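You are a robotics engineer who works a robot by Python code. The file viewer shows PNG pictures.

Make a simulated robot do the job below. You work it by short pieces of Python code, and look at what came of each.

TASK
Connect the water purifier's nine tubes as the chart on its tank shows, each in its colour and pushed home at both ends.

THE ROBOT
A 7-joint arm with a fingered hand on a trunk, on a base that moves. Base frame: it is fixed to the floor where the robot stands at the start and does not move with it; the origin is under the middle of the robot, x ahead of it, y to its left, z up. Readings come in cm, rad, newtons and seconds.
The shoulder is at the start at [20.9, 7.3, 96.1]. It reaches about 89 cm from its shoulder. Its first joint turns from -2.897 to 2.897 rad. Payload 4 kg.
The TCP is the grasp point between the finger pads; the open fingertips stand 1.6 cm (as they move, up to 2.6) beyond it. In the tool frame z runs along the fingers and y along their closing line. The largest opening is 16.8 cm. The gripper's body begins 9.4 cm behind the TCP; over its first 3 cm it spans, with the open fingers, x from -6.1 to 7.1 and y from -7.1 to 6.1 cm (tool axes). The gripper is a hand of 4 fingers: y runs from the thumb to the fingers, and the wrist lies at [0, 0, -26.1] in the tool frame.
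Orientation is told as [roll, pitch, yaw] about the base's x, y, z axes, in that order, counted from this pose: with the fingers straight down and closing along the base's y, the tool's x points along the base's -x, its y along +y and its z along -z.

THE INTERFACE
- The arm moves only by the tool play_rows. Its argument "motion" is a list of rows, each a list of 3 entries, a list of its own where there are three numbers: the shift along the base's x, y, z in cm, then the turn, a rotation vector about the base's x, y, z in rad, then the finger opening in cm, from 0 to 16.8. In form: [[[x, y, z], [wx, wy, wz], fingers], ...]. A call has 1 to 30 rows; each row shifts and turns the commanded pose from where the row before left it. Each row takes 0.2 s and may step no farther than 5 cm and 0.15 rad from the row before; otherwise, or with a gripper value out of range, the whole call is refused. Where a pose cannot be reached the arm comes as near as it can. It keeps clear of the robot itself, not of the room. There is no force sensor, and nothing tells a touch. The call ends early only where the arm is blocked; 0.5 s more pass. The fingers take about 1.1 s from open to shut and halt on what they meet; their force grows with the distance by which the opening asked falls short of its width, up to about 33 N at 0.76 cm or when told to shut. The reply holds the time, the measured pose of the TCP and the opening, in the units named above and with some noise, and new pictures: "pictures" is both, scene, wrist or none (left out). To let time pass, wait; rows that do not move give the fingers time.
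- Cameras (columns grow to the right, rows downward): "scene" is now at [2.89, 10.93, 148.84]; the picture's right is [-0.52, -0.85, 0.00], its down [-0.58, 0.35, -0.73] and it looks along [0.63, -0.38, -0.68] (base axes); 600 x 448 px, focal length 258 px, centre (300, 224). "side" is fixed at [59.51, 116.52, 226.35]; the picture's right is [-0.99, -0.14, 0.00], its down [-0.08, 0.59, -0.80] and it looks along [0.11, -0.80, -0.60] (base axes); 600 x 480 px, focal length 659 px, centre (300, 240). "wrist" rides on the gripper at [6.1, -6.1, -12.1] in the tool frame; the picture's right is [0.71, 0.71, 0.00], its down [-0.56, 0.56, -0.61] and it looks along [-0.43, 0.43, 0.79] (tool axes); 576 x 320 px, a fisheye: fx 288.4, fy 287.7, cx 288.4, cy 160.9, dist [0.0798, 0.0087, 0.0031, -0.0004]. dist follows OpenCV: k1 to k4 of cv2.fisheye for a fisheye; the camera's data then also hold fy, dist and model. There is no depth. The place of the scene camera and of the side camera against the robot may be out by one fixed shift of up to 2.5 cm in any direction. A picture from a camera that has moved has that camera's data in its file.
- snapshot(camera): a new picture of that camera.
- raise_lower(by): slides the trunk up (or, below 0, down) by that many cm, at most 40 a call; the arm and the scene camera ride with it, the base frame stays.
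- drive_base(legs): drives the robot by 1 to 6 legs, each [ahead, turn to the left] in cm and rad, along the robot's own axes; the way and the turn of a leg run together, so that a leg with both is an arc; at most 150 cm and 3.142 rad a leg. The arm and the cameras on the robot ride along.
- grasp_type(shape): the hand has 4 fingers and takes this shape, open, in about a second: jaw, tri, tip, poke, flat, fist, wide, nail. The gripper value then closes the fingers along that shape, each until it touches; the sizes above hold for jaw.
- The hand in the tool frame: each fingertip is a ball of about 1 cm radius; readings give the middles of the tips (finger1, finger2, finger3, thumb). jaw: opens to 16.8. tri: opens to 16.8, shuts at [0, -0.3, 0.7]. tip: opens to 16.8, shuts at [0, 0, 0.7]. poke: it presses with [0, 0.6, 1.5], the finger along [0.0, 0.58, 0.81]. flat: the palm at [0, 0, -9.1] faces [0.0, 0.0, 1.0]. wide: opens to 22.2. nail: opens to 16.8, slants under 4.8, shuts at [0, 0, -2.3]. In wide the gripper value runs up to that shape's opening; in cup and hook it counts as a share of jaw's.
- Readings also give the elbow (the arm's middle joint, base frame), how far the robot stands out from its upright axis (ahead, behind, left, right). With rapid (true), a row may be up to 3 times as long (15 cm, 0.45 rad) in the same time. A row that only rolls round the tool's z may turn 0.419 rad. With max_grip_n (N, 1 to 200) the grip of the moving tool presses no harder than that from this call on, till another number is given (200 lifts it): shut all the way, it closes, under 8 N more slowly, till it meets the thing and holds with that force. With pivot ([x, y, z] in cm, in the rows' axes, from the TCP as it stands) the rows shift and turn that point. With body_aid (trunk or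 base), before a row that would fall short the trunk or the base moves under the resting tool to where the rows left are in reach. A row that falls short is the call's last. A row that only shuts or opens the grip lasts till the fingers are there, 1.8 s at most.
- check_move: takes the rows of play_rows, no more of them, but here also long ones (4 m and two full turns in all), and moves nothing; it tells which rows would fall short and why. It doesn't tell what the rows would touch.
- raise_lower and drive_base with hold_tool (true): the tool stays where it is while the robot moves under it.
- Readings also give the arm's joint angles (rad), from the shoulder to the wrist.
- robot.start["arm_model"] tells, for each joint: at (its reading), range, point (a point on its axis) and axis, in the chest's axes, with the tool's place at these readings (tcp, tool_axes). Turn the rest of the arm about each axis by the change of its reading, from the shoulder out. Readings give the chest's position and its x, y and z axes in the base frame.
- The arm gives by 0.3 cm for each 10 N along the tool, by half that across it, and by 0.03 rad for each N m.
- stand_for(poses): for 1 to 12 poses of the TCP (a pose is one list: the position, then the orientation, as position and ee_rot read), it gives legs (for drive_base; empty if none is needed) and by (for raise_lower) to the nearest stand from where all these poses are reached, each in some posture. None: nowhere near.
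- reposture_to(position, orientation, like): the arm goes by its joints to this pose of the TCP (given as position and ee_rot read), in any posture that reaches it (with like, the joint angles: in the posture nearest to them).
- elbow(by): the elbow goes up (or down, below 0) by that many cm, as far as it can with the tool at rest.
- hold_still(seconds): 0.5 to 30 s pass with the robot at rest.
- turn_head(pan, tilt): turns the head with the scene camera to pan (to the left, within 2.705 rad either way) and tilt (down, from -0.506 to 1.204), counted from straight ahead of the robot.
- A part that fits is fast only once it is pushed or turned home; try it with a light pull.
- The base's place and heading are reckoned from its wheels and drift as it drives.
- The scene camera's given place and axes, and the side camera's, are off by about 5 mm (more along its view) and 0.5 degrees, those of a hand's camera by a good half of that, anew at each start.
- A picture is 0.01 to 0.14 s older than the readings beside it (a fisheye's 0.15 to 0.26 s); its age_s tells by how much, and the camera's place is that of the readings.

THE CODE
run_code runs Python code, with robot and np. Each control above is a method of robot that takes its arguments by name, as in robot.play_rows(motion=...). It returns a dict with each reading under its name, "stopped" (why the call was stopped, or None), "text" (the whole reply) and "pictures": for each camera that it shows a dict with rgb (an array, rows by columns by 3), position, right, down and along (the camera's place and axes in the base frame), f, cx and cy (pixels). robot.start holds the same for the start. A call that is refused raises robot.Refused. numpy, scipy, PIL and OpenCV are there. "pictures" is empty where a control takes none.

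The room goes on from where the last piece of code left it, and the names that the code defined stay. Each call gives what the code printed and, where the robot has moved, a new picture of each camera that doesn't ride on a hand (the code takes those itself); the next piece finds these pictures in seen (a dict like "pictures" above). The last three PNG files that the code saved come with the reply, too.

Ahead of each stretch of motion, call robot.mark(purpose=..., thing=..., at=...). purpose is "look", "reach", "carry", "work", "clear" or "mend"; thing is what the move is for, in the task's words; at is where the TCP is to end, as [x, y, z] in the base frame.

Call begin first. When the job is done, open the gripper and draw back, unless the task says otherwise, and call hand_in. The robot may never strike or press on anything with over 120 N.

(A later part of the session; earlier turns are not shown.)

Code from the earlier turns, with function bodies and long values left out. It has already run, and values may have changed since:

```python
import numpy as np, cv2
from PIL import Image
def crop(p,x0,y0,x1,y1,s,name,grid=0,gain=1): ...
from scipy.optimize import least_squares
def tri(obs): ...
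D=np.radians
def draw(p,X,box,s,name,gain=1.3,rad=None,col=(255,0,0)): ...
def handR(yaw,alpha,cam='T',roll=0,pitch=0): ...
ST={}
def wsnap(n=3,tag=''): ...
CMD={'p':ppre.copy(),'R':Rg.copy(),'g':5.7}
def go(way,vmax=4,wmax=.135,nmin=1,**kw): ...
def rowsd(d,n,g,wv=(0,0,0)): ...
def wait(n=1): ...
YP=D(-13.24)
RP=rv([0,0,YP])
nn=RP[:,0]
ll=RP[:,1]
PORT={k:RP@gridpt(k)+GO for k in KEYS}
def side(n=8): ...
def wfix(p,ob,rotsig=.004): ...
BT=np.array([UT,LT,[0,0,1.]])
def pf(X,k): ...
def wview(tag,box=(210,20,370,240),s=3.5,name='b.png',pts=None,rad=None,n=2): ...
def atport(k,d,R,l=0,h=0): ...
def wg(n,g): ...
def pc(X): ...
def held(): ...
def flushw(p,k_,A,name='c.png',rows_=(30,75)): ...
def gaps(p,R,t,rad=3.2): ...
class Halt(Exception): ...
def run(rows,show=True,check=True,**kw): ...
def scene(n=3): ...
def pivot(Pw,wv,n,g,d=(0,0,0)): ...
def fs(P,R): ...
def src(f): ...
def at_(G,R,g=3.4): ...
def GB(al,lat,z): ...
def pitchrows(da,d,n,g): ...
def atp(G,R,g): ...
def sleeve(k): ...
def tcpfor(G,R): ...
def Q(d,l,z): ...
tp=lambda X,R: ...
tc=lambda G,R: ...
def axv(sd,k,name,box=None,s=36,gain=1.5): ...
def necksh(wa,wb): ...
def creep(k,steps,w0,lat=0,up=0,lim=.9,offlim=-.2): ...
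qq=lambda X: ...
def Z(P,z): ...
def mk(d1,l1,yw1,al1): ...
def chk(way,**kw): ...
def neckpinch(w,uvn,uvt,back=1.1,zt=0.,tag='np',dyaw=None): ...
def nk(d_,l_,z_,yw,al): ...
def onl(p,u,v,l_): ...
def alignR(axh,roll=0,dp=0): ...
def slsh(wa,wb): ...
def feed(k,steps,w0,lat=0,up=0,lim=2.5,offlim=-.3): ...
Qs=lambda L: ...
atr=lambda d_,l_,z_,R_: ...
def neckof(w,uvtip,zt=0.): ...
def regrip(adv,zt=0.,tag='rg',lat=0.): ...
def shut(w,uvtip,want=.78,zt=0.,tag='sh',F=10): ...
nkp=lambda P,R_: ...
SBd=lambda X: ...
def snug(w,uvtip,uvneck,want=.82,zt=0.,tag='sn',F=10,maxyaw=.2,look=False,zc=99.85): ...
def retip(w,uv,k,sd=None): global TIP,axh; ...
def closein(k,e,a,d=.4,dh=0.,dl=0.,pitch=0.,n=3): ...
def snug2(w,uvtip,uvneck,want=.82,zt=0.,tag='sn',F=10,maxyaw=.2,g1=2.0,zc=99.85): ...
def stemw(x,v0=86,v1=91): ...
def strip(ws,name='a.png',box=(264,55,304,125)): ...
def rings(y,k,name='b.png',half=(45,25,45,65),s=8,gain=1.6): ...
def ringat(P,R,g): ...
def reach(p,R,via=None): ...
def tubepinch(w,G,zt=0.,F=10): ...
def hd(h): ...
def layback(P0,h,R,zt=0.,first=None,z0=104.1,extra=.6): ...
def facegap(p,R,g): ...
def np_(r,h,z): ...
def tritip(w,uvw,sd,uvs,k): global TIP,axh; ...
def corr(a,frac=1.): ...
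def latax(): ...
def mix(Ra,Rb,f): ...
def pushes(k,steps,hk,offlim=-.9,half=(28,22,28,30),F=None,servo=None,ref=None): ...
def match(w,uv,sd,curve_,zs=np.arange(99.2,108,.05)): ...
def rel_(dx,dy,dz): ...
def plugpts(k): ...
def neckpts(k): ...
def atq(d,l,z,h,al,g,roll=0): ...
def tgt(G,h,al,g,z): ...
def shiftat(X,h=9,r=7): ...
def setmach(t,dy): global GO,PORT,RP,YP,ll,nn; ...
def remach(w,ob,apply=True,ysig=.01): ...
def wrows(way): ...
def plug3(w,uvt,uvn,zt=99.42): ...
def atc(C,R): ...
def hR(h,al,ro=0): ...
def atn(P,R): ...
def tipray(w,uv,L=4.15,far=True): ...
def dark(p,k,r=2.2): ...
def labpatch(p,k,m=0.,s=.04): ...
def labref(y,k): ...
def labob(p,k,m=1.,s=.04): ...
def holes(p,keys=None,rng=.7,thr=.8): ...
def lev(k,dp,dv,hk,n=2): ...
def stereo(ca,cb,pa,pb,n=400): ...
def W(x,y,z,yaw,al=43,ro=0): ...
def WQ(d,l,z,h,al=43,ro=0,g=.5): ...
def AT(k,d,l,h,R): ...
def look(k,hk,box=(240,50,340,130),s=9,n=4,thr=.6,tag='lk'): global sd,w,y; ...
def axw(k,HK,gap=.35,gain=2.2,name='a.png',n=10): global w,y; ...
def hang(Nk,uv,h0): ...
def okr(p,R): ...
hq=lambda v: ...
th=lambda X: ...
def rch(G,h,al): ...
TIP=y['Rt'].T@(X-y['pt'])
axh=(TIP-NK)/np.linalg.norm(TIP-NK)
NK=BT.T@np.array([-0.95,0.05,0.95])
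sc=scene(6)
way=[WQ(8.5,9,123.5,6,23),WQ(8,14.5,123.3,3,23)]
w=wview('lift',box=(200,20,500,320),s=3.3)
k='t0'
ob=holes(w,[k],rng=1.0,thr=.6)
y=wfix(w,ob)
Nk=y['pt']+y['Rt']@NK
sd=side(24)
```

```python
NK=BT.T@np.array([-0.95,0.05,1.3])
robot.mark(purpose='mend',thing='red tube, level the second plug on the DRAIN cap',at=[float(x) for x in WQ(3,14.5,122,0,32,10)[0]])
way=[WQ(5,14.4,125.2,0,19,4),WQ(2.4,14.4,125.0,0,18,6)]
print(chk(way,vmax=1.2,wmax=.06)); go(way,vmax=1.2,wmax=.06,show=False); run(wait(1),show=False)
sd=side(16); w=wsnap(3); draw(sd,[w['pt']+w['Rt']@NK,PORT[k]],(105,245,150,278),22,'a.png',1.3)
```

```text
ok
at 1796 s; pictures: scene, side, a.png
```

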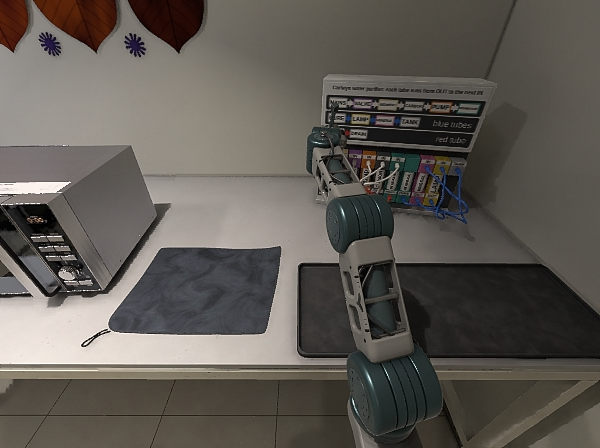

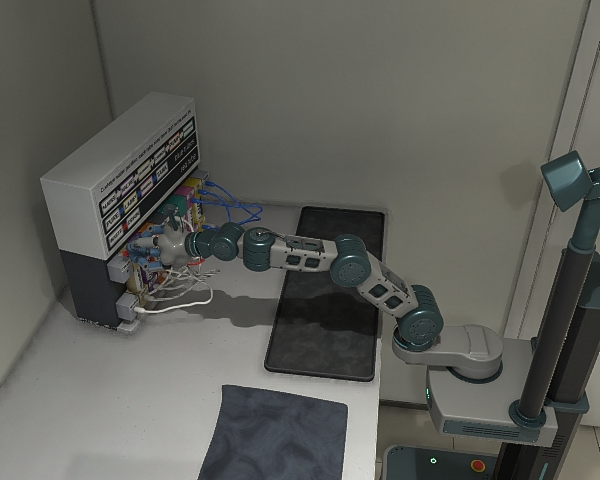

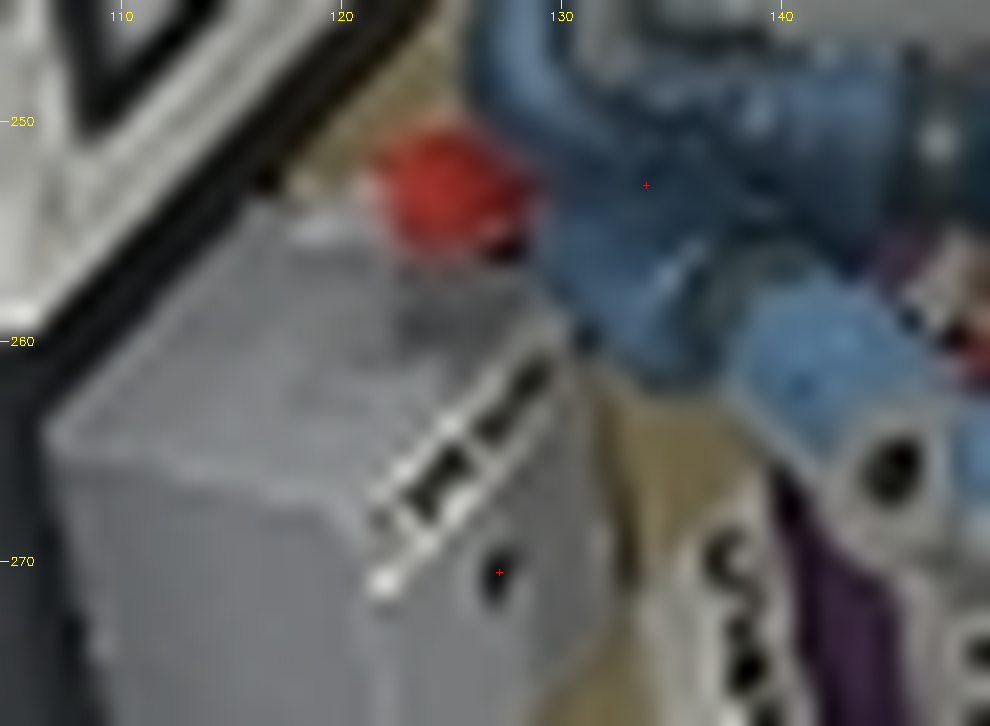

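```python
way=[WQ(2.8,14.4,123.6,0,24,9),WQ(3.4,14.4,122.3,0,31,12)]
print(chk(way,vmax=.7,wmax=.05)); go(way,vmax=.7,wmax=.05,show=False); run(wait(1),show=False); held()
w=wview('lv',box=(230,50,350,200),s=5); print((np.array(ST['fingertips'])@BT.T).round(2).tolist(),RP.T@(w['pt']-CMD['p']))
sd=side(16); draw(sd,[w['pt']+w['Rt']@NK,PORT[k]],(105,245,150,278),22,'a.png',1.3)
```

```text
ok
t 1798.2 d 1.7 g 0.34
[[0.82, -0.86, 0.67], [-0.83, -0.83, 0.66], [-0.88, 0.86, 0.68], [0.83, 0.83, 0.74]] [-0.17  0.08 -0.09]
at 1798 s; pictures: scene, side, b.png, a.png
```

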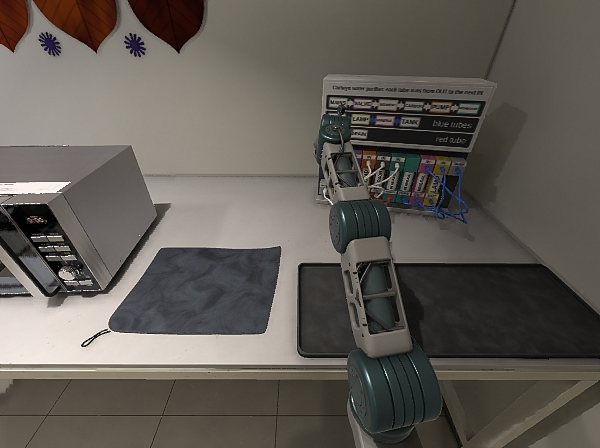

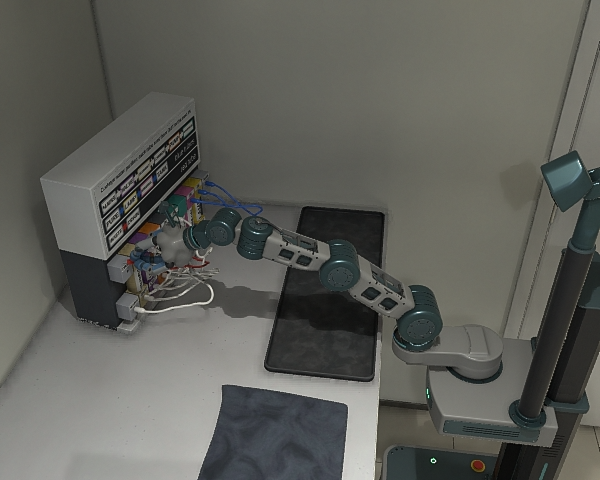

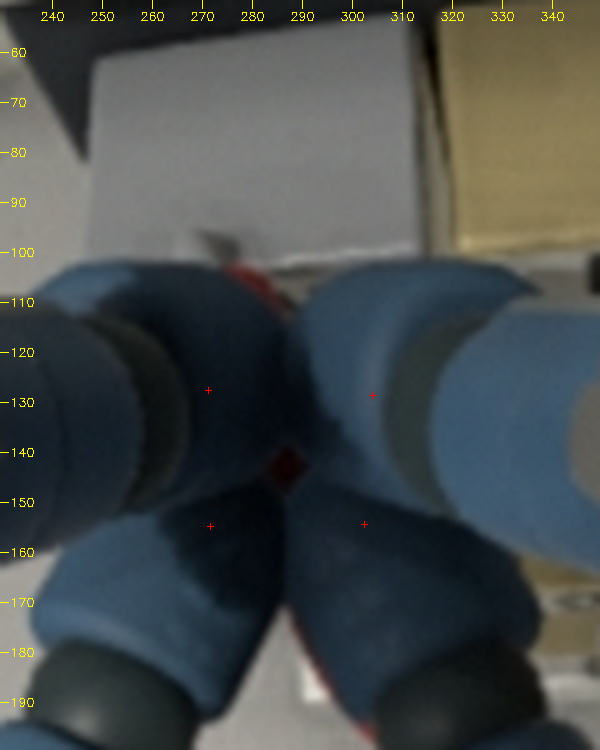

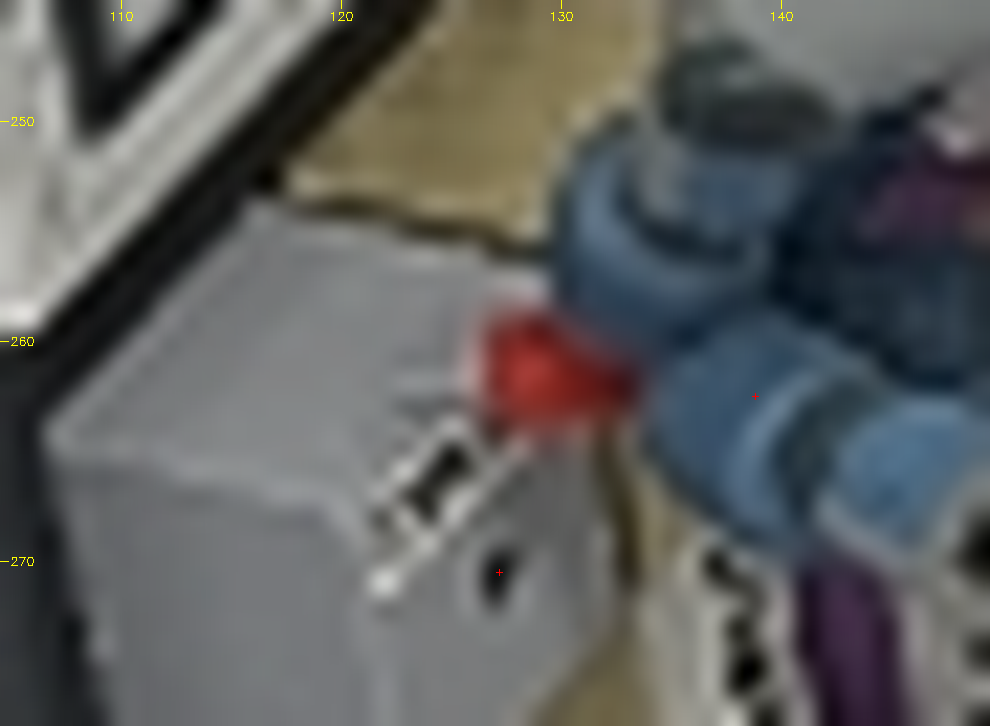

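```python
e,a=tritip(w,(268,97.5),sd,(122.3,261.7),k); print((BT@TIP).round(2))
run(rowsd([0,0,-.75]+.15*nn+.3*ll,3,.5)+wait(1),show=False); 
run(wg(3,.5),show=False,check=False,max_grip_n=26); held()
w=wview('lv',box=(230,50,350,200),s=5); print((np.array(ST['fingertips'])@BT.T).round(2).tolist(),RP.T@(w['pt']-CMD['p']))
sd=side(16); draw(sd,[w['pt']+w['Rt']@NK,PORT[k]],(105,245,150,278),22,'a.png',1.3)
```

```text
tip [0.28 0.7  3.22] res [0.15, 0.15] len 4.03 axis [0.95 0.3  0.01] rel 27.9 17.4
[0.85 1.26 4.7 ]
t 1799.9 d 1.7 g 0.34
[[0.82, -0.86, 0.67], [-0.83, -0.83, 0.66], [-0.88, 0.86, 0.68], [0.83, 0.83, 0.74]] [-0.05  0.02 -0.08]
at 1800 s; pictures: scene, side, b.png, a.png
```

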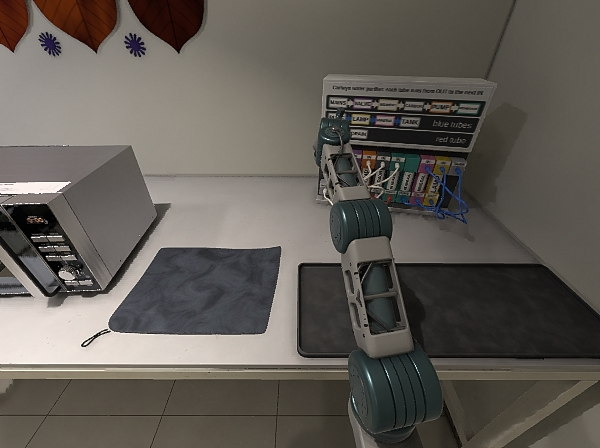

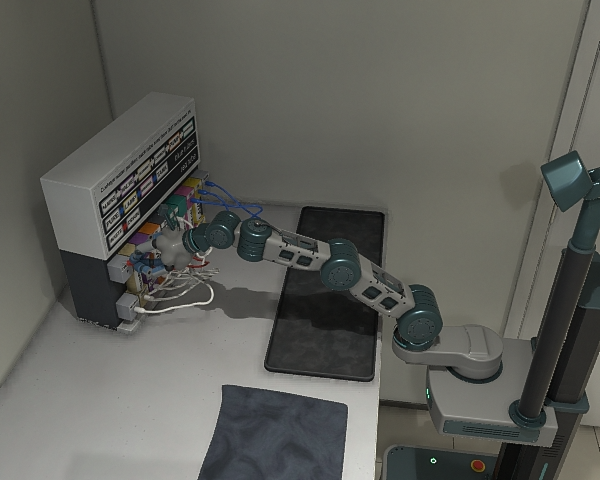

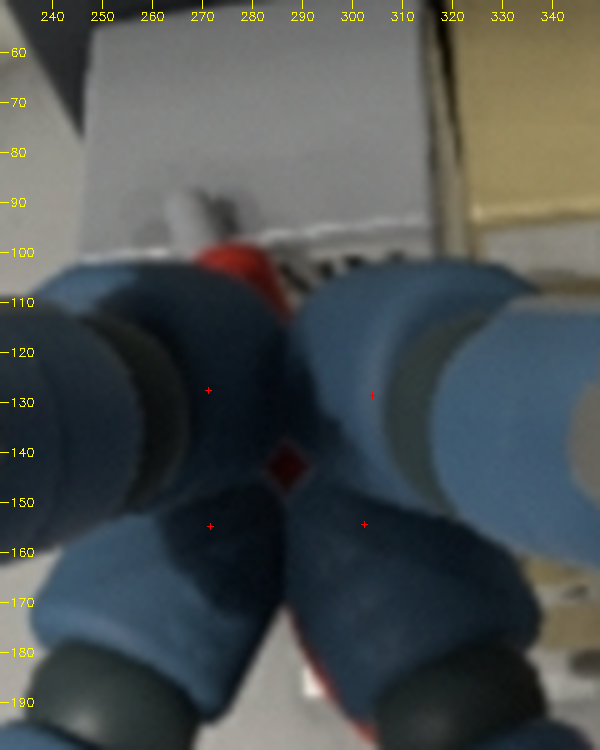

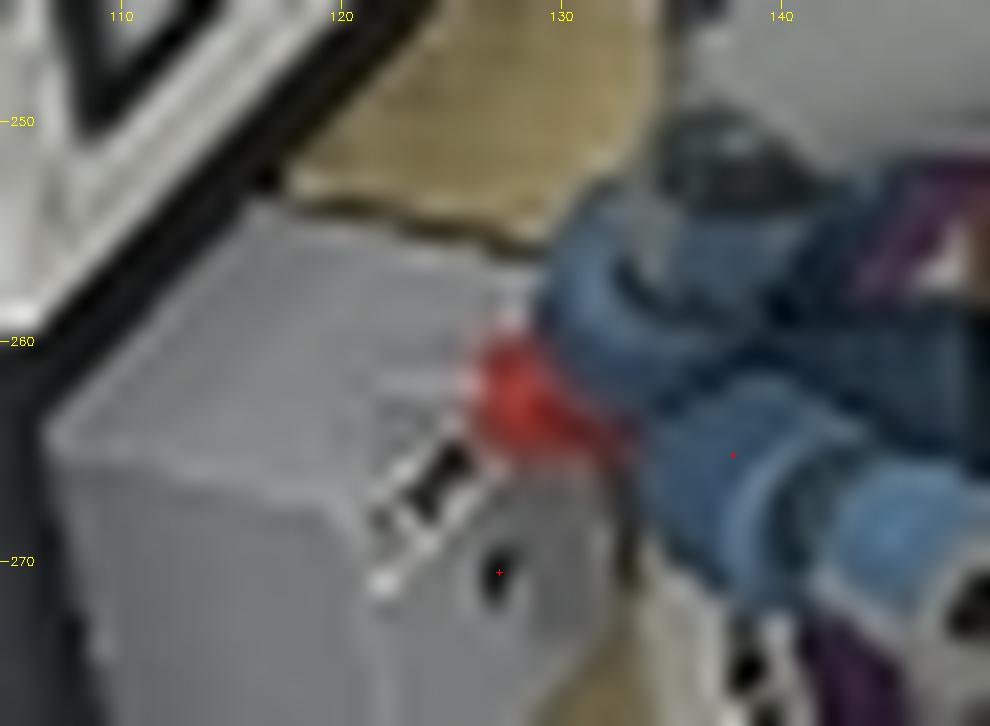

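```python
e,a=tritip(w,(265.5,88.5),sd,(121.4,261.6),k); print((BT@TIP).round(2))
robot.mark(purpose='carry',thing='red tube, second plug to DRAIN',at=[float(x) for x in atport('t0',0,hR(-12,32,15))])
run(rowsd(-1.0*nn+[0,0,.15],1,.5)+rowsd(-1.2*nn+[0,0,-.4],2,.5)+wait(2),show=False); held()
w=wview('lv',box=(230,50,350,200),s=5)
sd=side(16); draw(sd,[w['pt']+w['Rt']@NK,PORT[k]],(115,250,160,283),22,'a.png',1.3)
```

```text
tip [0.52 0.82 3.34] res [0.06, 0.06] len 4.08 axis [0.94 0.27 0.23] rel 41.0 18.4
[1.59 1.34 4.22]
t 1801.0 d 1.7 g 0.34
at 1801 s; pictures: scene, side, b.png, a.png
```

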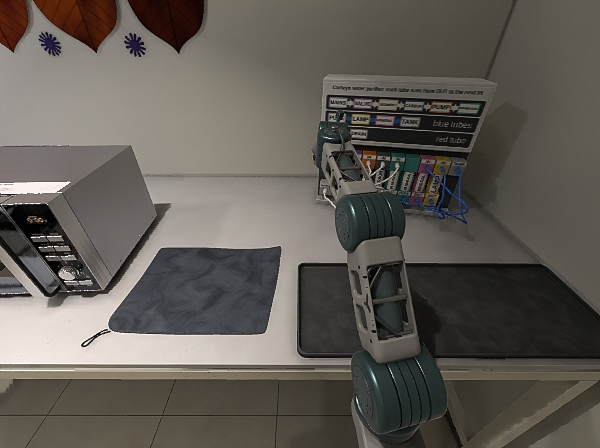

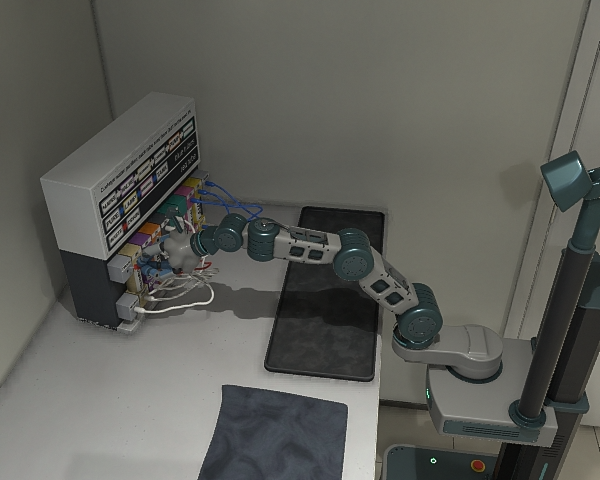

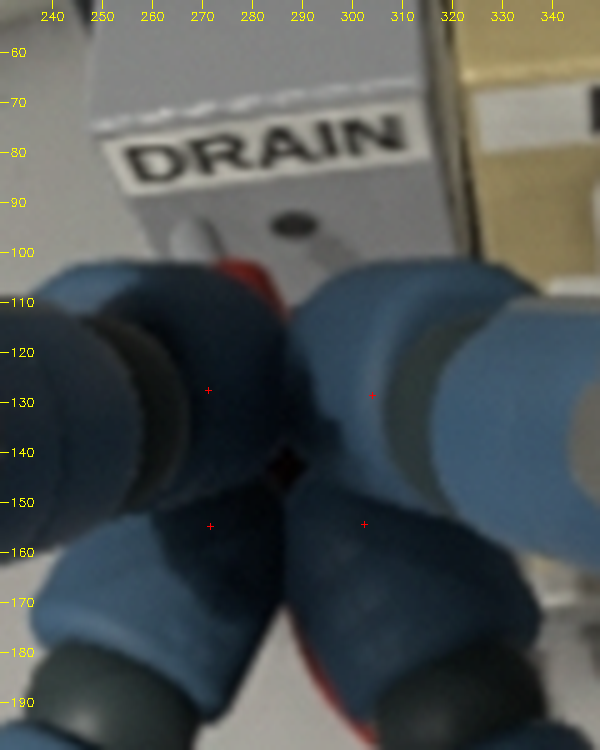

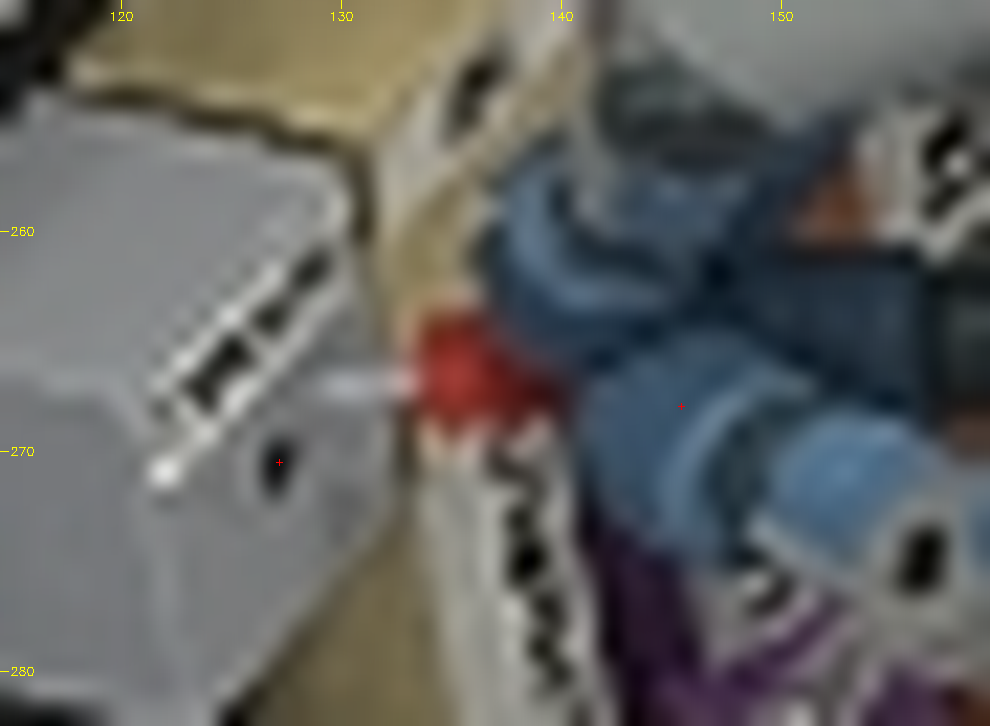

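```python
ob=holes(w,[k],rng=1.0,thr=.5); y=wfix(w,ob) if ob else w; print(ob,y.get('corr'))
e,a=tritip(y,(266.6,94),sd,(128.9,267),k); print((BT@TIP).round(2))
X2,r2=tri([(y,274.5,110.5),(sd,133.6,266.6)]); print((BT@y['Rt'].T@(X2-y['pt'])).round(2),r2)
offh=y['pt']-CMD['p']; print(RP.T@offh)
def alignR2(axh,roll,dp=0,dy=0):
    def f(x): return (RP.T@handR(YP+x[0],x[1],roll=D(roll))@axh-np.array([np.cos(D(dp))*np.cos(D(dy)),np.cos(D(dp))*np.sin(D(dy)),np.sin(D(dp))]))
    s=least_squares(f,[0,.5]); return handR(YP+s.x[0],s.x[1],roll=D(roll)),np.degrees(s.x).round(1)
for ro in (-10,0,10,20,28):
    for dp,dy in ((0,0),(0,6),(5,6)):
        R_,x=alignR2(axh,ro,dp,dy); print(ro,dp,dy,x,[okr(*AT(k,d,0,0,R_)[:2]) for d in (1,-.5,-1.8)])
```

```text
{'t0': array([288.52,  94.73])} [ 0.13 -0.04  0.09 -0.   -0.   -0.  ]
tip [-1.4   0.93  2.3 ] res [0.04, 0.04] len 4.04 axis [0.95 0.31 0.03] rel 28.7 18.1
[0.9  1.3  4.67]
[0.38 0.8  3.65] [0.07, 0.07]
[ 0.19 -0.01 -0.09]
-10 0 0 [-18.4  25.4] ['1.2', '1.8', '2.5']
-10 0 6 [-12.4  25.4] ['0.6', '1.3', '2.0']
-10 5 6 [-13.4  20.1] ['ok', '0.4', '1.3']
0 0 0 [-18.1  28.7] ['1.0', '1.6', '2.3']
0 0 6 [-12.1  28.7] ['0.3', '1.0', '1.8']
0 5 6 [-12.1  23.5] ['ok', 'ok', '0.8']
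10 0 0 [-18.4  32. ] ['0.7', '1.3', '2.0']
10 0 6 [-12.4  32. ] ['ok', '0.6', '1.4']
10 5 6 [-11.5  26.7] ['ok', 'ok', 'ok']
20 0 0 [-19.3  35.5] ['ok', '0.9', '1.6']
20 0 6 [-13.3  35.5] ['ok', 'ok', '0.9']
20 5 6 [-11.4  29.9] ['ok', 'ok', 'ok']
28 0 0 [-20.6  38.7] ['ok', 'ok', '1.0']
28 0 6 [-14.6  38.7] ['ok', 'ok', 'ok']
28 5 6 [-11.8  32.7] ['ok', 'ok', 'ok']
at 1801 s; pictures: scene, side
```

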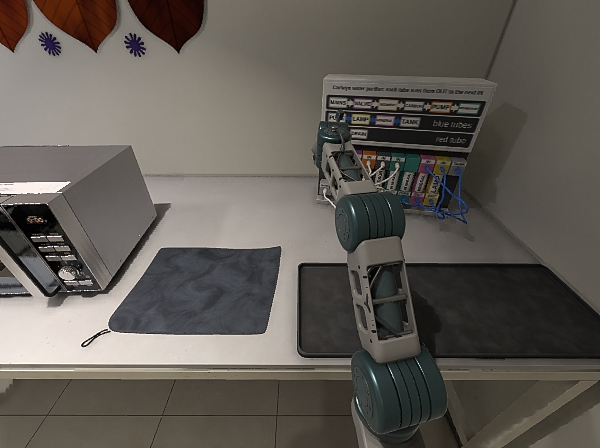

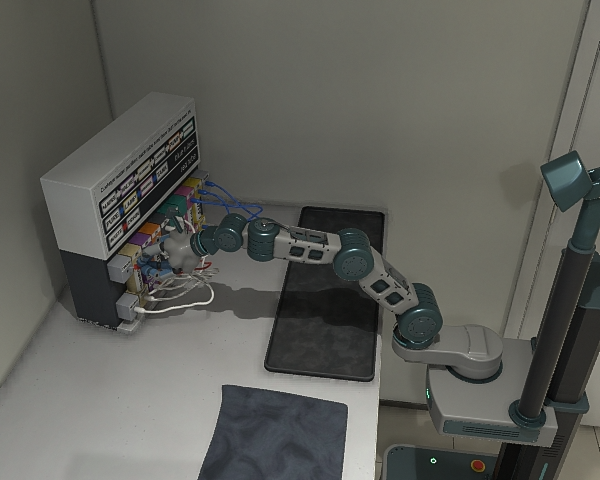

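```python
Rf,x=alignR2(axh,24,0,4); print(x,[okr(*AT(k,d,0,0,Rf)[:2]) for d in (1,-.5,-.9)])
way=[AT(k,1.5,.4,1.1,mix(CMD['R'],Rf,.55)),AT(k,1.1,0,0,Rf)]
print(chk(way,vmax=1,wmax=.06)); go(way,vmax=1,wmax=.06,show=False); run(wait(1),show=False); held()
look(k,[k],box=(235,50,315,130),s=10)
```

```text
[-15.8  37.1] ['ok', 'ok', 'ok']
ok
t 1803.1 d 1.7 g 0.33
['t0'] tip [-1.34 -0.06  0.15] NK [-5.37 -0.36  0.14] off [-0.05 -0.09  0.05]
at 1803 s; pictures: scene, side, a.png, b.png
```

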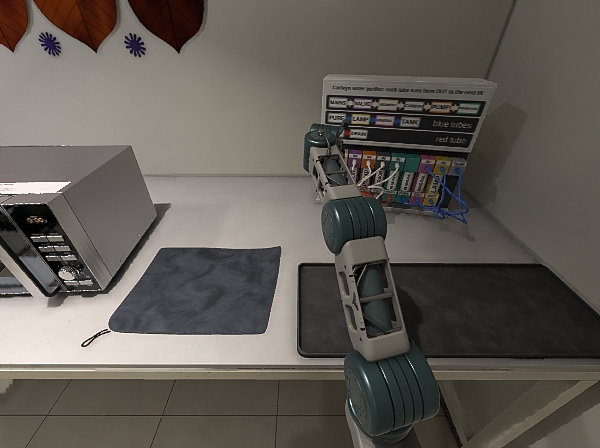

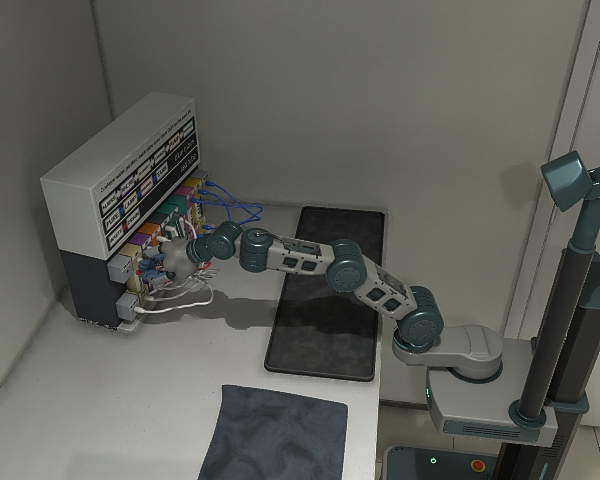

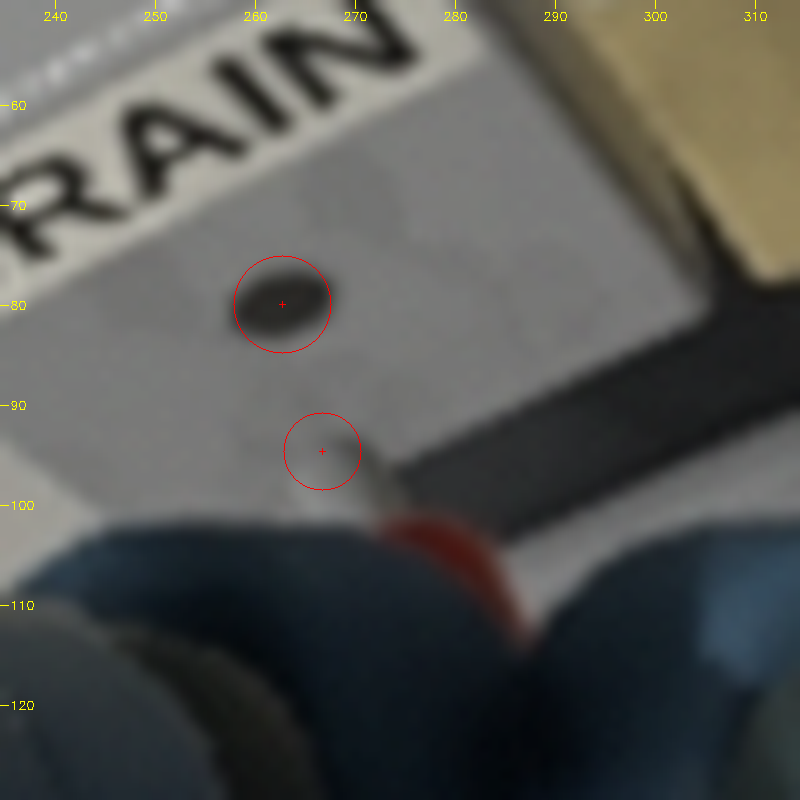

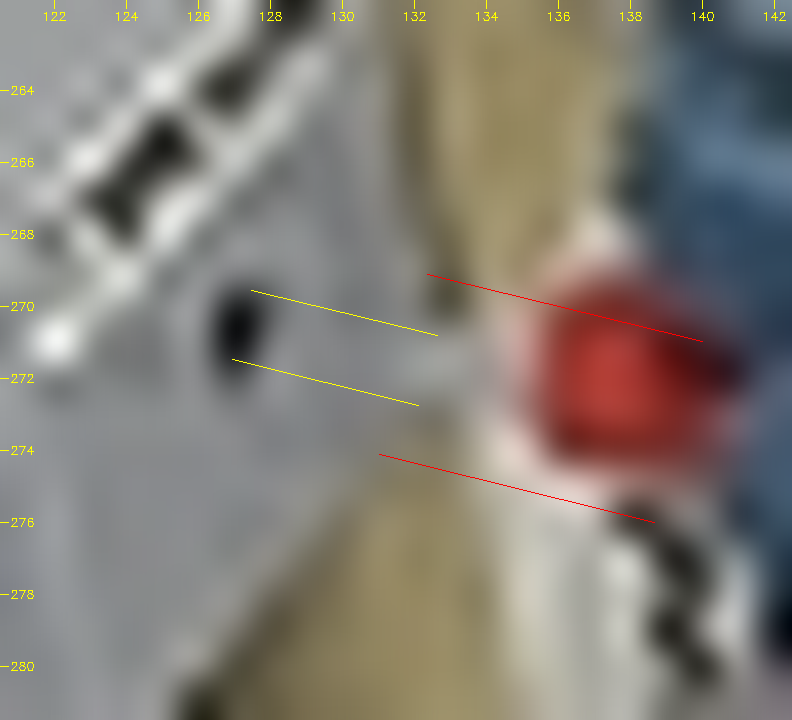

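```python
robot.mark(purpose='work',thing='red plug into DRAIN',at=[float(x) for x in atport(k,-1.35,Rf)])
labref(y,k); HK=['L'+k]
def strip(ws,box=(245,65,300,125),s=5,name='a.png'):
    Image.fromarray(np.hstack([np.array(Image.fromarray(np.clip(x['rgb'][box[1]:box[3],box[0]:box[2]]*1.6,0,255).astype(np.uint8)).resize(((box[2]-box[0])*s,(box[3]-box[1])*s),Image.LANCZOS)) for x in ws])).save(name)
run(rowsd(RP@np.array([.8,.04,-.12]),2,.5)+wait(1),show=False)
ws=[]
for s_ in (0,.33,.3,.28):
    if s_: run(rowsd(RP@np.array([s_,-e[1]*.6,-e[2]*.6]),1,.5)+wait(1),show=False,check=False)
    w=wsnap(3,'feed'); ob=holes(w,HK,thr=.6); y=wfix(w,ob) if ob else w; e=pf(y['pt']+y['Rt']@TIP,k); ws.append(w); print(s_,len(ob),e.round(2),(RP.T@(y['pt']-CMD['p'])).round(2))
strip(ws); sd=side(12); axv(sd,k,'b.png')
```

```text
0 1 [-0.49  0.02  0.01] [ 0.   -0.05  0.03]
0.33 1 [-0.1   0.06 -0.11] [ 0.06  0.   -0.08]
0.3 1 [ 0.15  0.08 -0.02] [ 0.02  0.05 -0.06]
0.28 1 [ 0.27 -0.03  0.16] [-0.15 -0.01  0.1 ]
at 1807 s; pictures: scene, side, a.png, b.png
```

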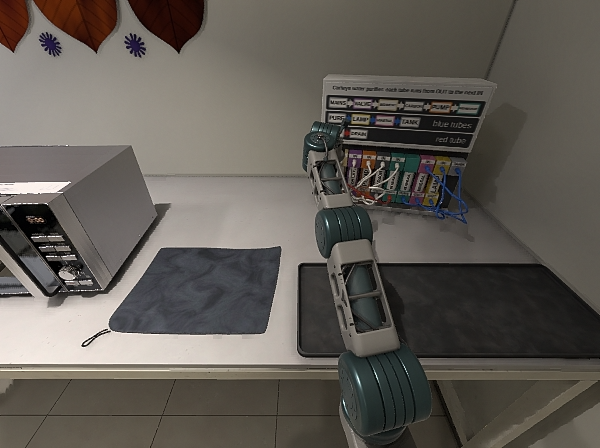

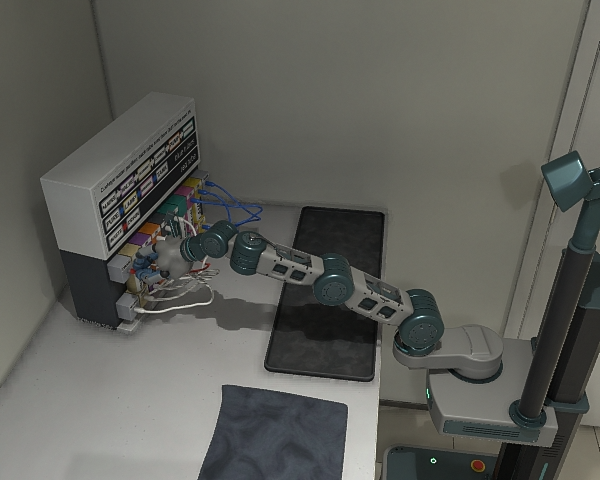

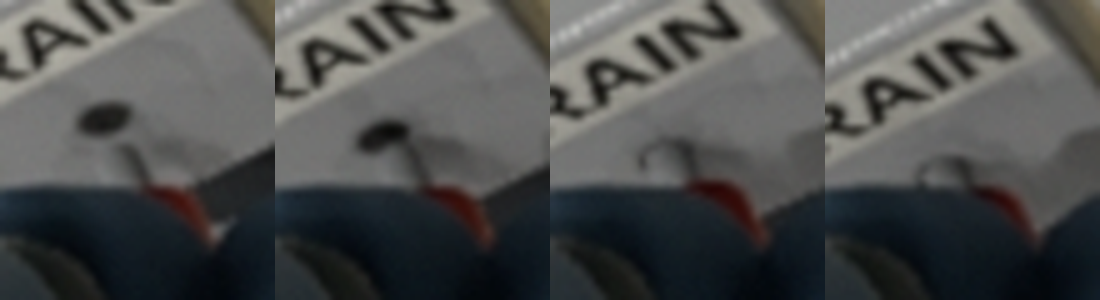

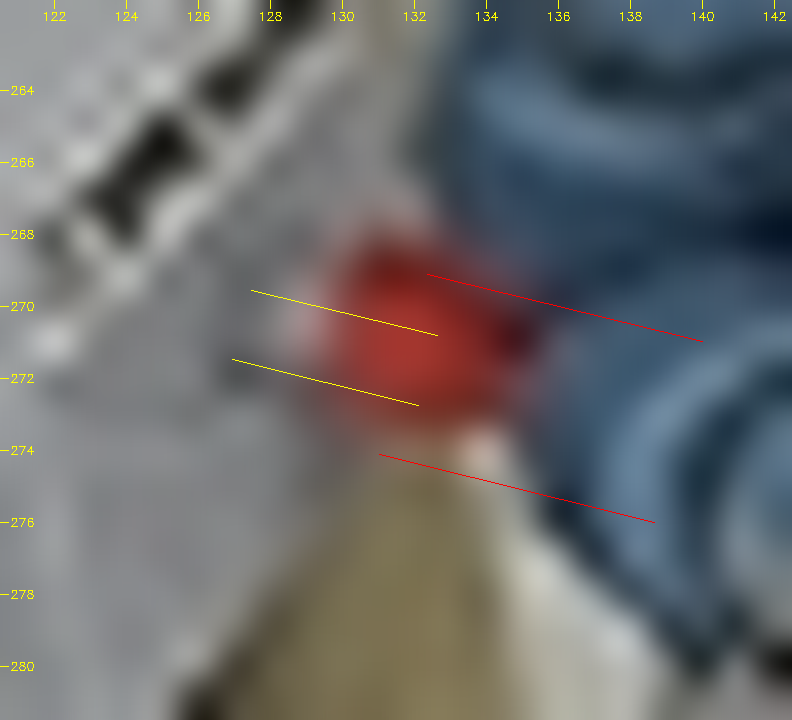

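```python
import time
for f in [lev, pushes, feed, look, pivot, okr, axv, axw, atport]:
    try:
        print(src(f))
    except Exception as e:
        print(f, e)
```

```text
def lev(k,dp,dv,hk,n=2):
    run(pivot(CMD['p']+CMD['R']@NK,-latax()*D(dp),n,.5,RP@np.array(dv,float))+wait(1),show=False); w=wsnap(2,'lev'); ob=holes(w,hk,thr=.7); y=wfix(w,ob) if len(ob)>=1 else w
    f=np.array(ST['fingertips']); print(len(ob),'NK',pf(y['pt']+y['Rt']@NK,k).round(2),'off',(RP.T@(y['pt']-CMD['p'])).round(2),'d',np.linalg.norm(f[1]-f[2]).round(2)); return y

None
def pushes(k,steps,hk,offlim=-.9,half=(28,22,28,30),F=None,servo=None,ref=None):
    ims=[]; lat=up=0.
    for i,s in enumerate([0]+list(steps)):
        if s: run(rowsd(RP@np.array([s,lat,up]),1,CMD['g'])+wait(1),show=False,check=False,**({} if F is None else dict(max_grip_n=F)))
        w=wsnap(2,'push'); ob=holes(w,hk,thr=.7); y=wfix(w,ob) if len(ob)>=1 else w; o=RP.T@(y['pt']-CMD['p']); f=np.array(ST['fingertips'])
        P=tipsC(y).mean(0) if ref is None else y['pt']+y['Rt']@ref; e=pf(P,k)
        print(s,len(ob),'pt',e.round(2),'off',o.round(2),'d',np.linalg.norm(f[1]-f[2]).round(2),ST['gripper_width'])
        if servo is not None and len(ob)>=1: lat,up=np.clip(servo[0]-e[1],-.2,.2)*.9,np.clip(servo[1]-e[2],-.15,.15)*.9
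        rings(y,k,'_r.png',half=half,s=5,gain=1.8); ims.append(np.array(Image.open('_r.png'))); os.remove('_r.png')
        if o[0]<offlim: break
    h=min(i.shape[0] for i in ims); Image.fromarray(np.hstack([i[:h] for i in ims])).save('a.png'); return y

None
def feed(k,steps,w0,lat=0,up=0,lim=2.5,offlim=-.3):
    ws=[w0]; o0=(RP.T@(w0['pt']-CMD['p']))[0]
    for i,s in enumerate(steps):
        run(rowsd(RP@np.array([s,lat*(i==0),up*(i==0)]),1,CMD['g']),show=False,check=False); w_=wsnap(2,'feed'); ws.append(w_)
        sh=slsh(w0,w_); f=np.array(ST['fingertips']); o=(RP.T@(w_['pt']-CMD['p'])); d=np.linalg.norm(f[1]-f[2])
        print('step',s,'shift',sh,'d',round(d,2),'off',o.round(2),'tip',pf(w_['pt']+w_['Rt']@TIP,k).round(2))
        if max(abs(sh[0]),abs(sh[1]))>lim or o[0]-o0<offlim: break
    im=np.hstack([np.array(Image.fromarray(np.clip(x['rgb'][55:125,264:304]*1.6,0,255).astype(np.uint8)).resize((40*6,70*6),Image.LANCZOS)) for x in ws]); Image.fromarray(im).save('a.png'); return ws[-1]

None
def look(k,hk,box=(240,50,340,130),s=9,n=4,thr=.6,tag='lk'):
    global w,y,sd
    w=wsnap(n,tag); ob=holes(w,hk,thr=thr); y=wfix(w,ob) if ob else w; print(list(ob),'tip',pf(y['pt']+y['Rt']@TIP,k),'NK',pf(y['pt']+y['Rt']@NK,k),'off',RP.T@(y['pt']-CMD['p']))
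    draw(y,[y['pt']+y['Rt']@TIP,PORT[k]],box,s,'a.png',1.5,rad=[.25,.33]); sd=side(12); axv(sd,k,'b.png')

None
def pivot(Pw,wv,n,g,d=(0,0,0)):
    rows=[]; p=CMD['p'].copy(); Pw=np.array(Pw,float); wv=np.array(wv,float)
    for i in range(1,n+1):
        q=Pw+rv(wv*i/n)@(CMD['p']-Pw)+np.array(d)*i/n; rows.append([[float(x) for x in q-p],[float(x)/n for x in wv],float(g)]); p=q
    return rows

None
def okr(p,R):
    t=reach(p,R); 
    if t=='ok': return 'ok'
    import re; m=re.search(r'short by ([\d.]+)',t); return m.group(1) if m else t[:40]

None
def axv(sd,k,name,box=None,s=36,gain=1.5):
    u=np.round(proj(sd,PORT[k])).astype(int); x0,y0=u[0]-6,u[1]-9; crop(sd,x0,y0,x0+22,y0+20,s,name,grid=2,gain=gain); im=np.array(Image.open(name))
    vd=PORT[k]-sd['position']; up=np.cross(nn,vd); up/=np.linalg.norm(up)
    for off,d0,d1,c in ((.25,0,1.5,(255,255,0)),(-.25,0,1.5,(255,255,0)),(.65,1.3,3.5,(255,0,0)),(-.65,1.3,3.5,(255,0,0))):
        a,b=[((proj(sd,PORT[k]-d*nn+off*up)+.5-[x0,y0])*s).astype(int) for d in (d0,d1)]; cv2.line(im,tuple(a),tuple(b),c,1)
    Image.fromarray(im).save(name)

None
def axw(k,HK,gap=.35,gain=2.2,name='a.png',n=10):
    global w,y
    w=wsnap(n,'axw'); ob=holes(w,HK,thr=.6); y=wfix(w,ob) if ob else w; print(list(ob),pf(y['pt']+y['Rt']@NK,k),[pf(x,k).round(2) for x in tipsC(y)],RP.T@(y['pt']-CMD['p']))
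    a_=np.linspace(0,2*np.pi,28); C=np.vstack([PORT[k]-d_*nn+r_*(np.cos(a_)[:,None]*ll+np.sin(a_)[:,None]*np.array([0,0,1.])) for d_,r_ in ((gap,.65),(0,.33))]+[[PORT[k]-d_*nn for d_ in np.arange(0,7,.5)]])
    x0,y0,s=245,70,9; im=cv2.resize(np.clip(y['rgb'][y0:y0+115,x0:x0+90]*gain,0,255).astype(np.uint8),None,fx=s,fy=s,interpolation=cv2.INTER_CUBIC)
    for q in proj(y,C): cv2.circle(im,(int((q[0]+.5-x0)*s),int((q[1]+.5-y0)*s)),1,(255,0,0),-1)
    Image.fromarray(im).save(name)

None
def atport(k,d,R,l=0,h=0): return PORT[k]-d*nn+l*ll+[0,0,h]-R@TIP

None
at 1807 s; pictures: none, as the robot has not moved
```

```python
look(k,HK)
print(CMD['p'],CMD['g'],hd(CMD['R']) if callable(hd) else hd)
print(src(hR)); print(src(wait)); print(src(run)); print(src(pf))
print('axh world',RP.T@(y['Rt']@axh))
crop(y,200,20,380,200,5,'c.png',gain=1.8)
```

```text
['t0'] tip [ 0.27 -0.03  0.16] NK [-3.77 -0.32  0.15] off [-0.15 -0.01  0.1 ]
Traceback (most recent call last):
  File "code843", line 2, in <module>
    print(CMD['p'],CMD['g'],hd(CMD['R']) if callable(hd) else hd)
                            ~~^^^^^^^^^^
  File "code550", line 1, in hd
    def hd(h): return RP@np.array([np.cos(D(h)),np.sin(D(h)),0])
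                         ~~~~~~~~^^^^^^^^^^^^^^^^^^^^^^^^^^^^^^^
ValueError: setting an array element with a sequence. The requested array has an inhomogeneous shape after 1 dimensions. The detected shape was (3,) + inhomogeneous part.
at 1807 s; pictures: a.png, b.png
```

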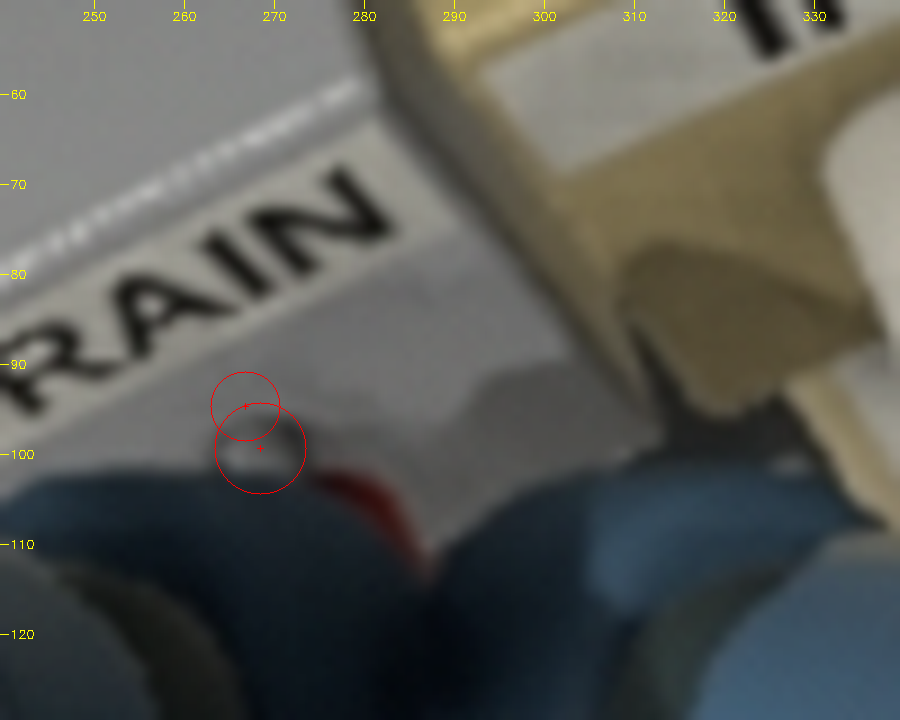

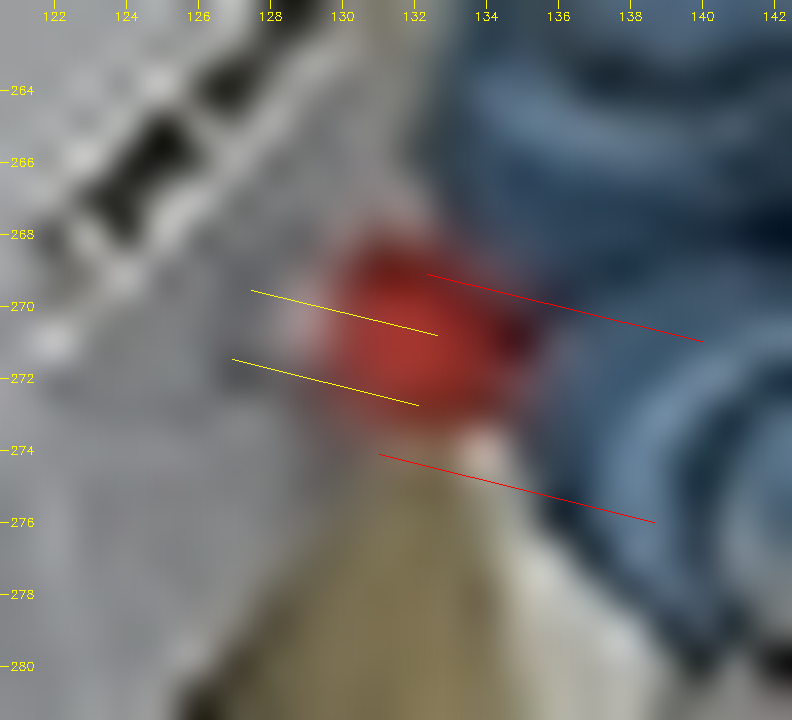

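```python
robot.mark(purpose='work',thing='red tube plug into DRAIN',at=[float(x) for x in CMD['p']+RP@np.array([1.2,0.3,0])])
y=lev(k,0,[0.18,0.2,-0.07],HK,n=1)
look(k,HK)
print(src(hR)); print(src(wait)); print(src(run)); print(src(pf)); print(CMD['p'],CMD['g'])
```

```text
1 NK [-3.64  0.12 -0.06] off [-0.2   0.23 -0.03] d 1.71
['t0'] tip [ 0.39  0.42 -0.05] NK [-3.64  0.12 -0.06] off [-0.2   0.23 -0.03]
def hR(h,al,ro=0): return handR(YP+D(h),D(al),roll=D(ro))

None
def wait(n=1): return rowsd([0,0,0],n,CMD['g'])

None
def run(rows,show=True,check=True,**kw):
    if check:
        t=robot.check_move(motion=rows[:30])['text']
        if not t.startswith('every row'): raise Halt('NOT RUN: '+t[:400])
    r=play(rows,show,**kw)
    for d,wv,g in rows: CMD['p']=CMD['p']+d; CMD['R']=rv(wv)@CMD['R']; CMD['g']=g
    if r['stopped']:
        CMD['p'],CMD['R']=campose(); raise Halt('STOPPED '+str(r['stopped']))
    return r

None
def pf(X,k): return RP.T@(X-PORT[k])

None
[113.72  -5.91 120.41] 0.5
at 1808 s; pictures: scene, side, a.png, b.png
```

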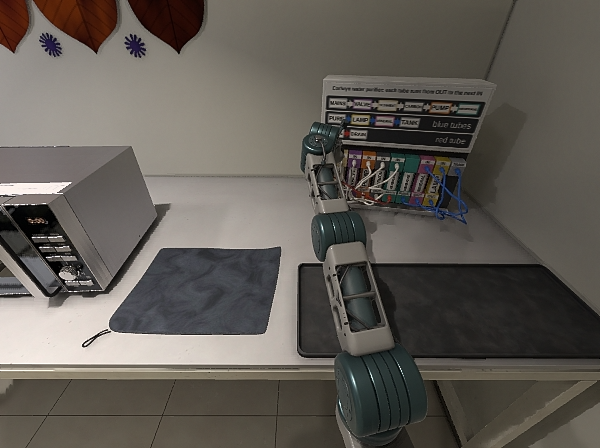

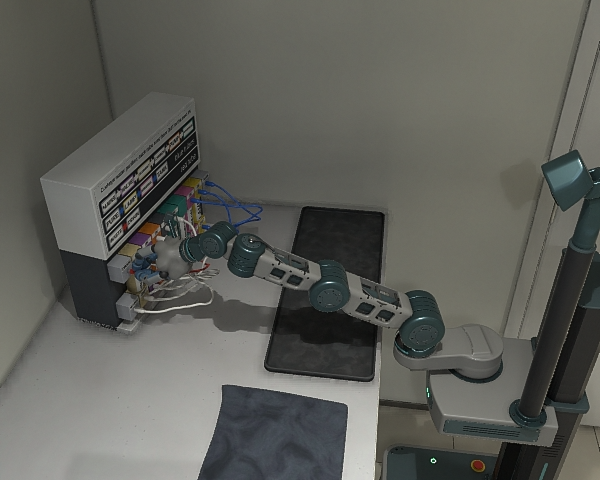

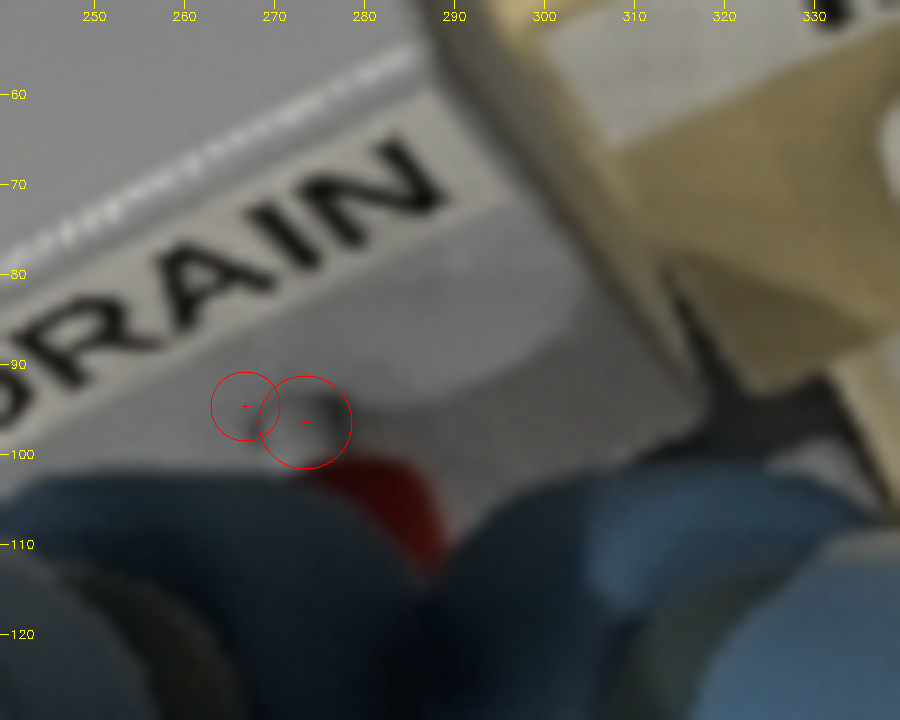

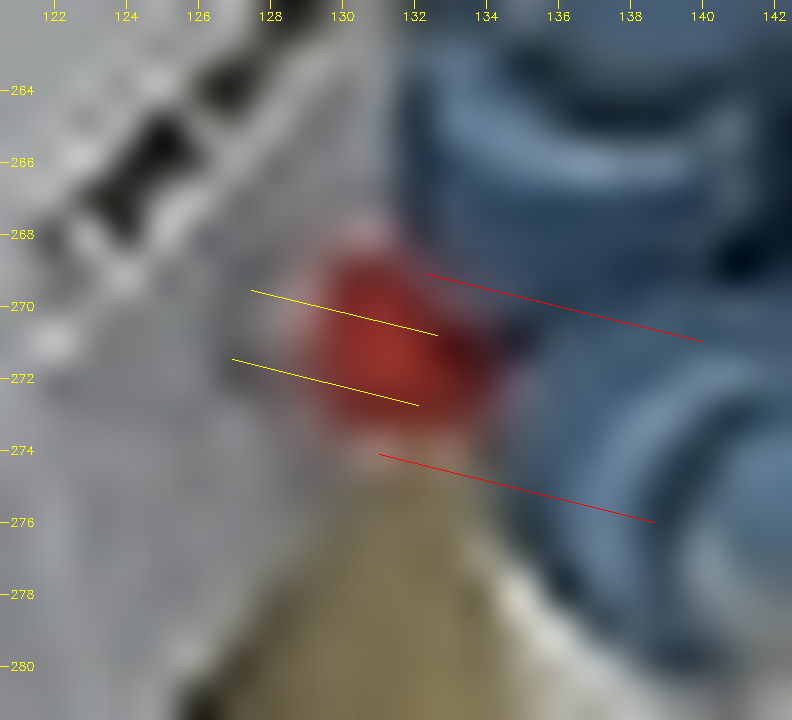

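```python
y=lev(k,0,[0.3,0.0,0.0],HK,n=1)
look(k,HK)
for h,al,ro in [(-15.8,37,24),(-10,37,24),(-4,36,22),(0,35,20),(-10,33,20)]:
    R=hR(h,al,ro)
    print(h,al,ro,[okr(PORT[k]-d*nn-R@NK,R) for d in (3.3,2.8,2.3,1.8)])
```

```text
Traceback (most recent call last):
  File "code845", line 1, in <module>
    y=lev(k,0,[0.3,0.0,0.0],HK,n=1)
  File "code674", line 21, in lev
    run(pivot(CMD['p']+CMD['R']@NK,-latax()*D(dp),n,.5,RP@np.array(dv,float))+wait(1),show=False); w=wsnap(2,'lev'); ob=holes(w,hk,thr=.7); y=wfix(w,ob) if len(ob)>=1 else w
    ~~~^^^^^^^^^^^^^^^^^^^^^^^^^^^^^^^^^^^^^^^^^^^^^^^^^^^^^^^^^^^^^^^^^^^^^^^^^^^^^^^^^^^^^^^^^^
  File "code225", line 5, in run
    if not t.startswith('every row'): raise Halt('NOT RUN: '+t[:400])
                                      ^^^^^^^^^^^^^^^^^^^^^^^^^^^^^^^
Halt: NOT RUN: would fall short: row 1 (row 1: the arm can't take that pose from this posture; short by 0.3 cm and 0.0 rad; no clear posture reaches the last pose from here; it does with the base 10.0 cm ahead and 0.0 to the left; it does with the tool turned by [0.0, -0.262, 0.052] rad about the base axes; with body_aid the robot looks for a place from which the rows are in reach)
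fingertips at the last pose, a
at 1808 s; pictures: scene, side
```

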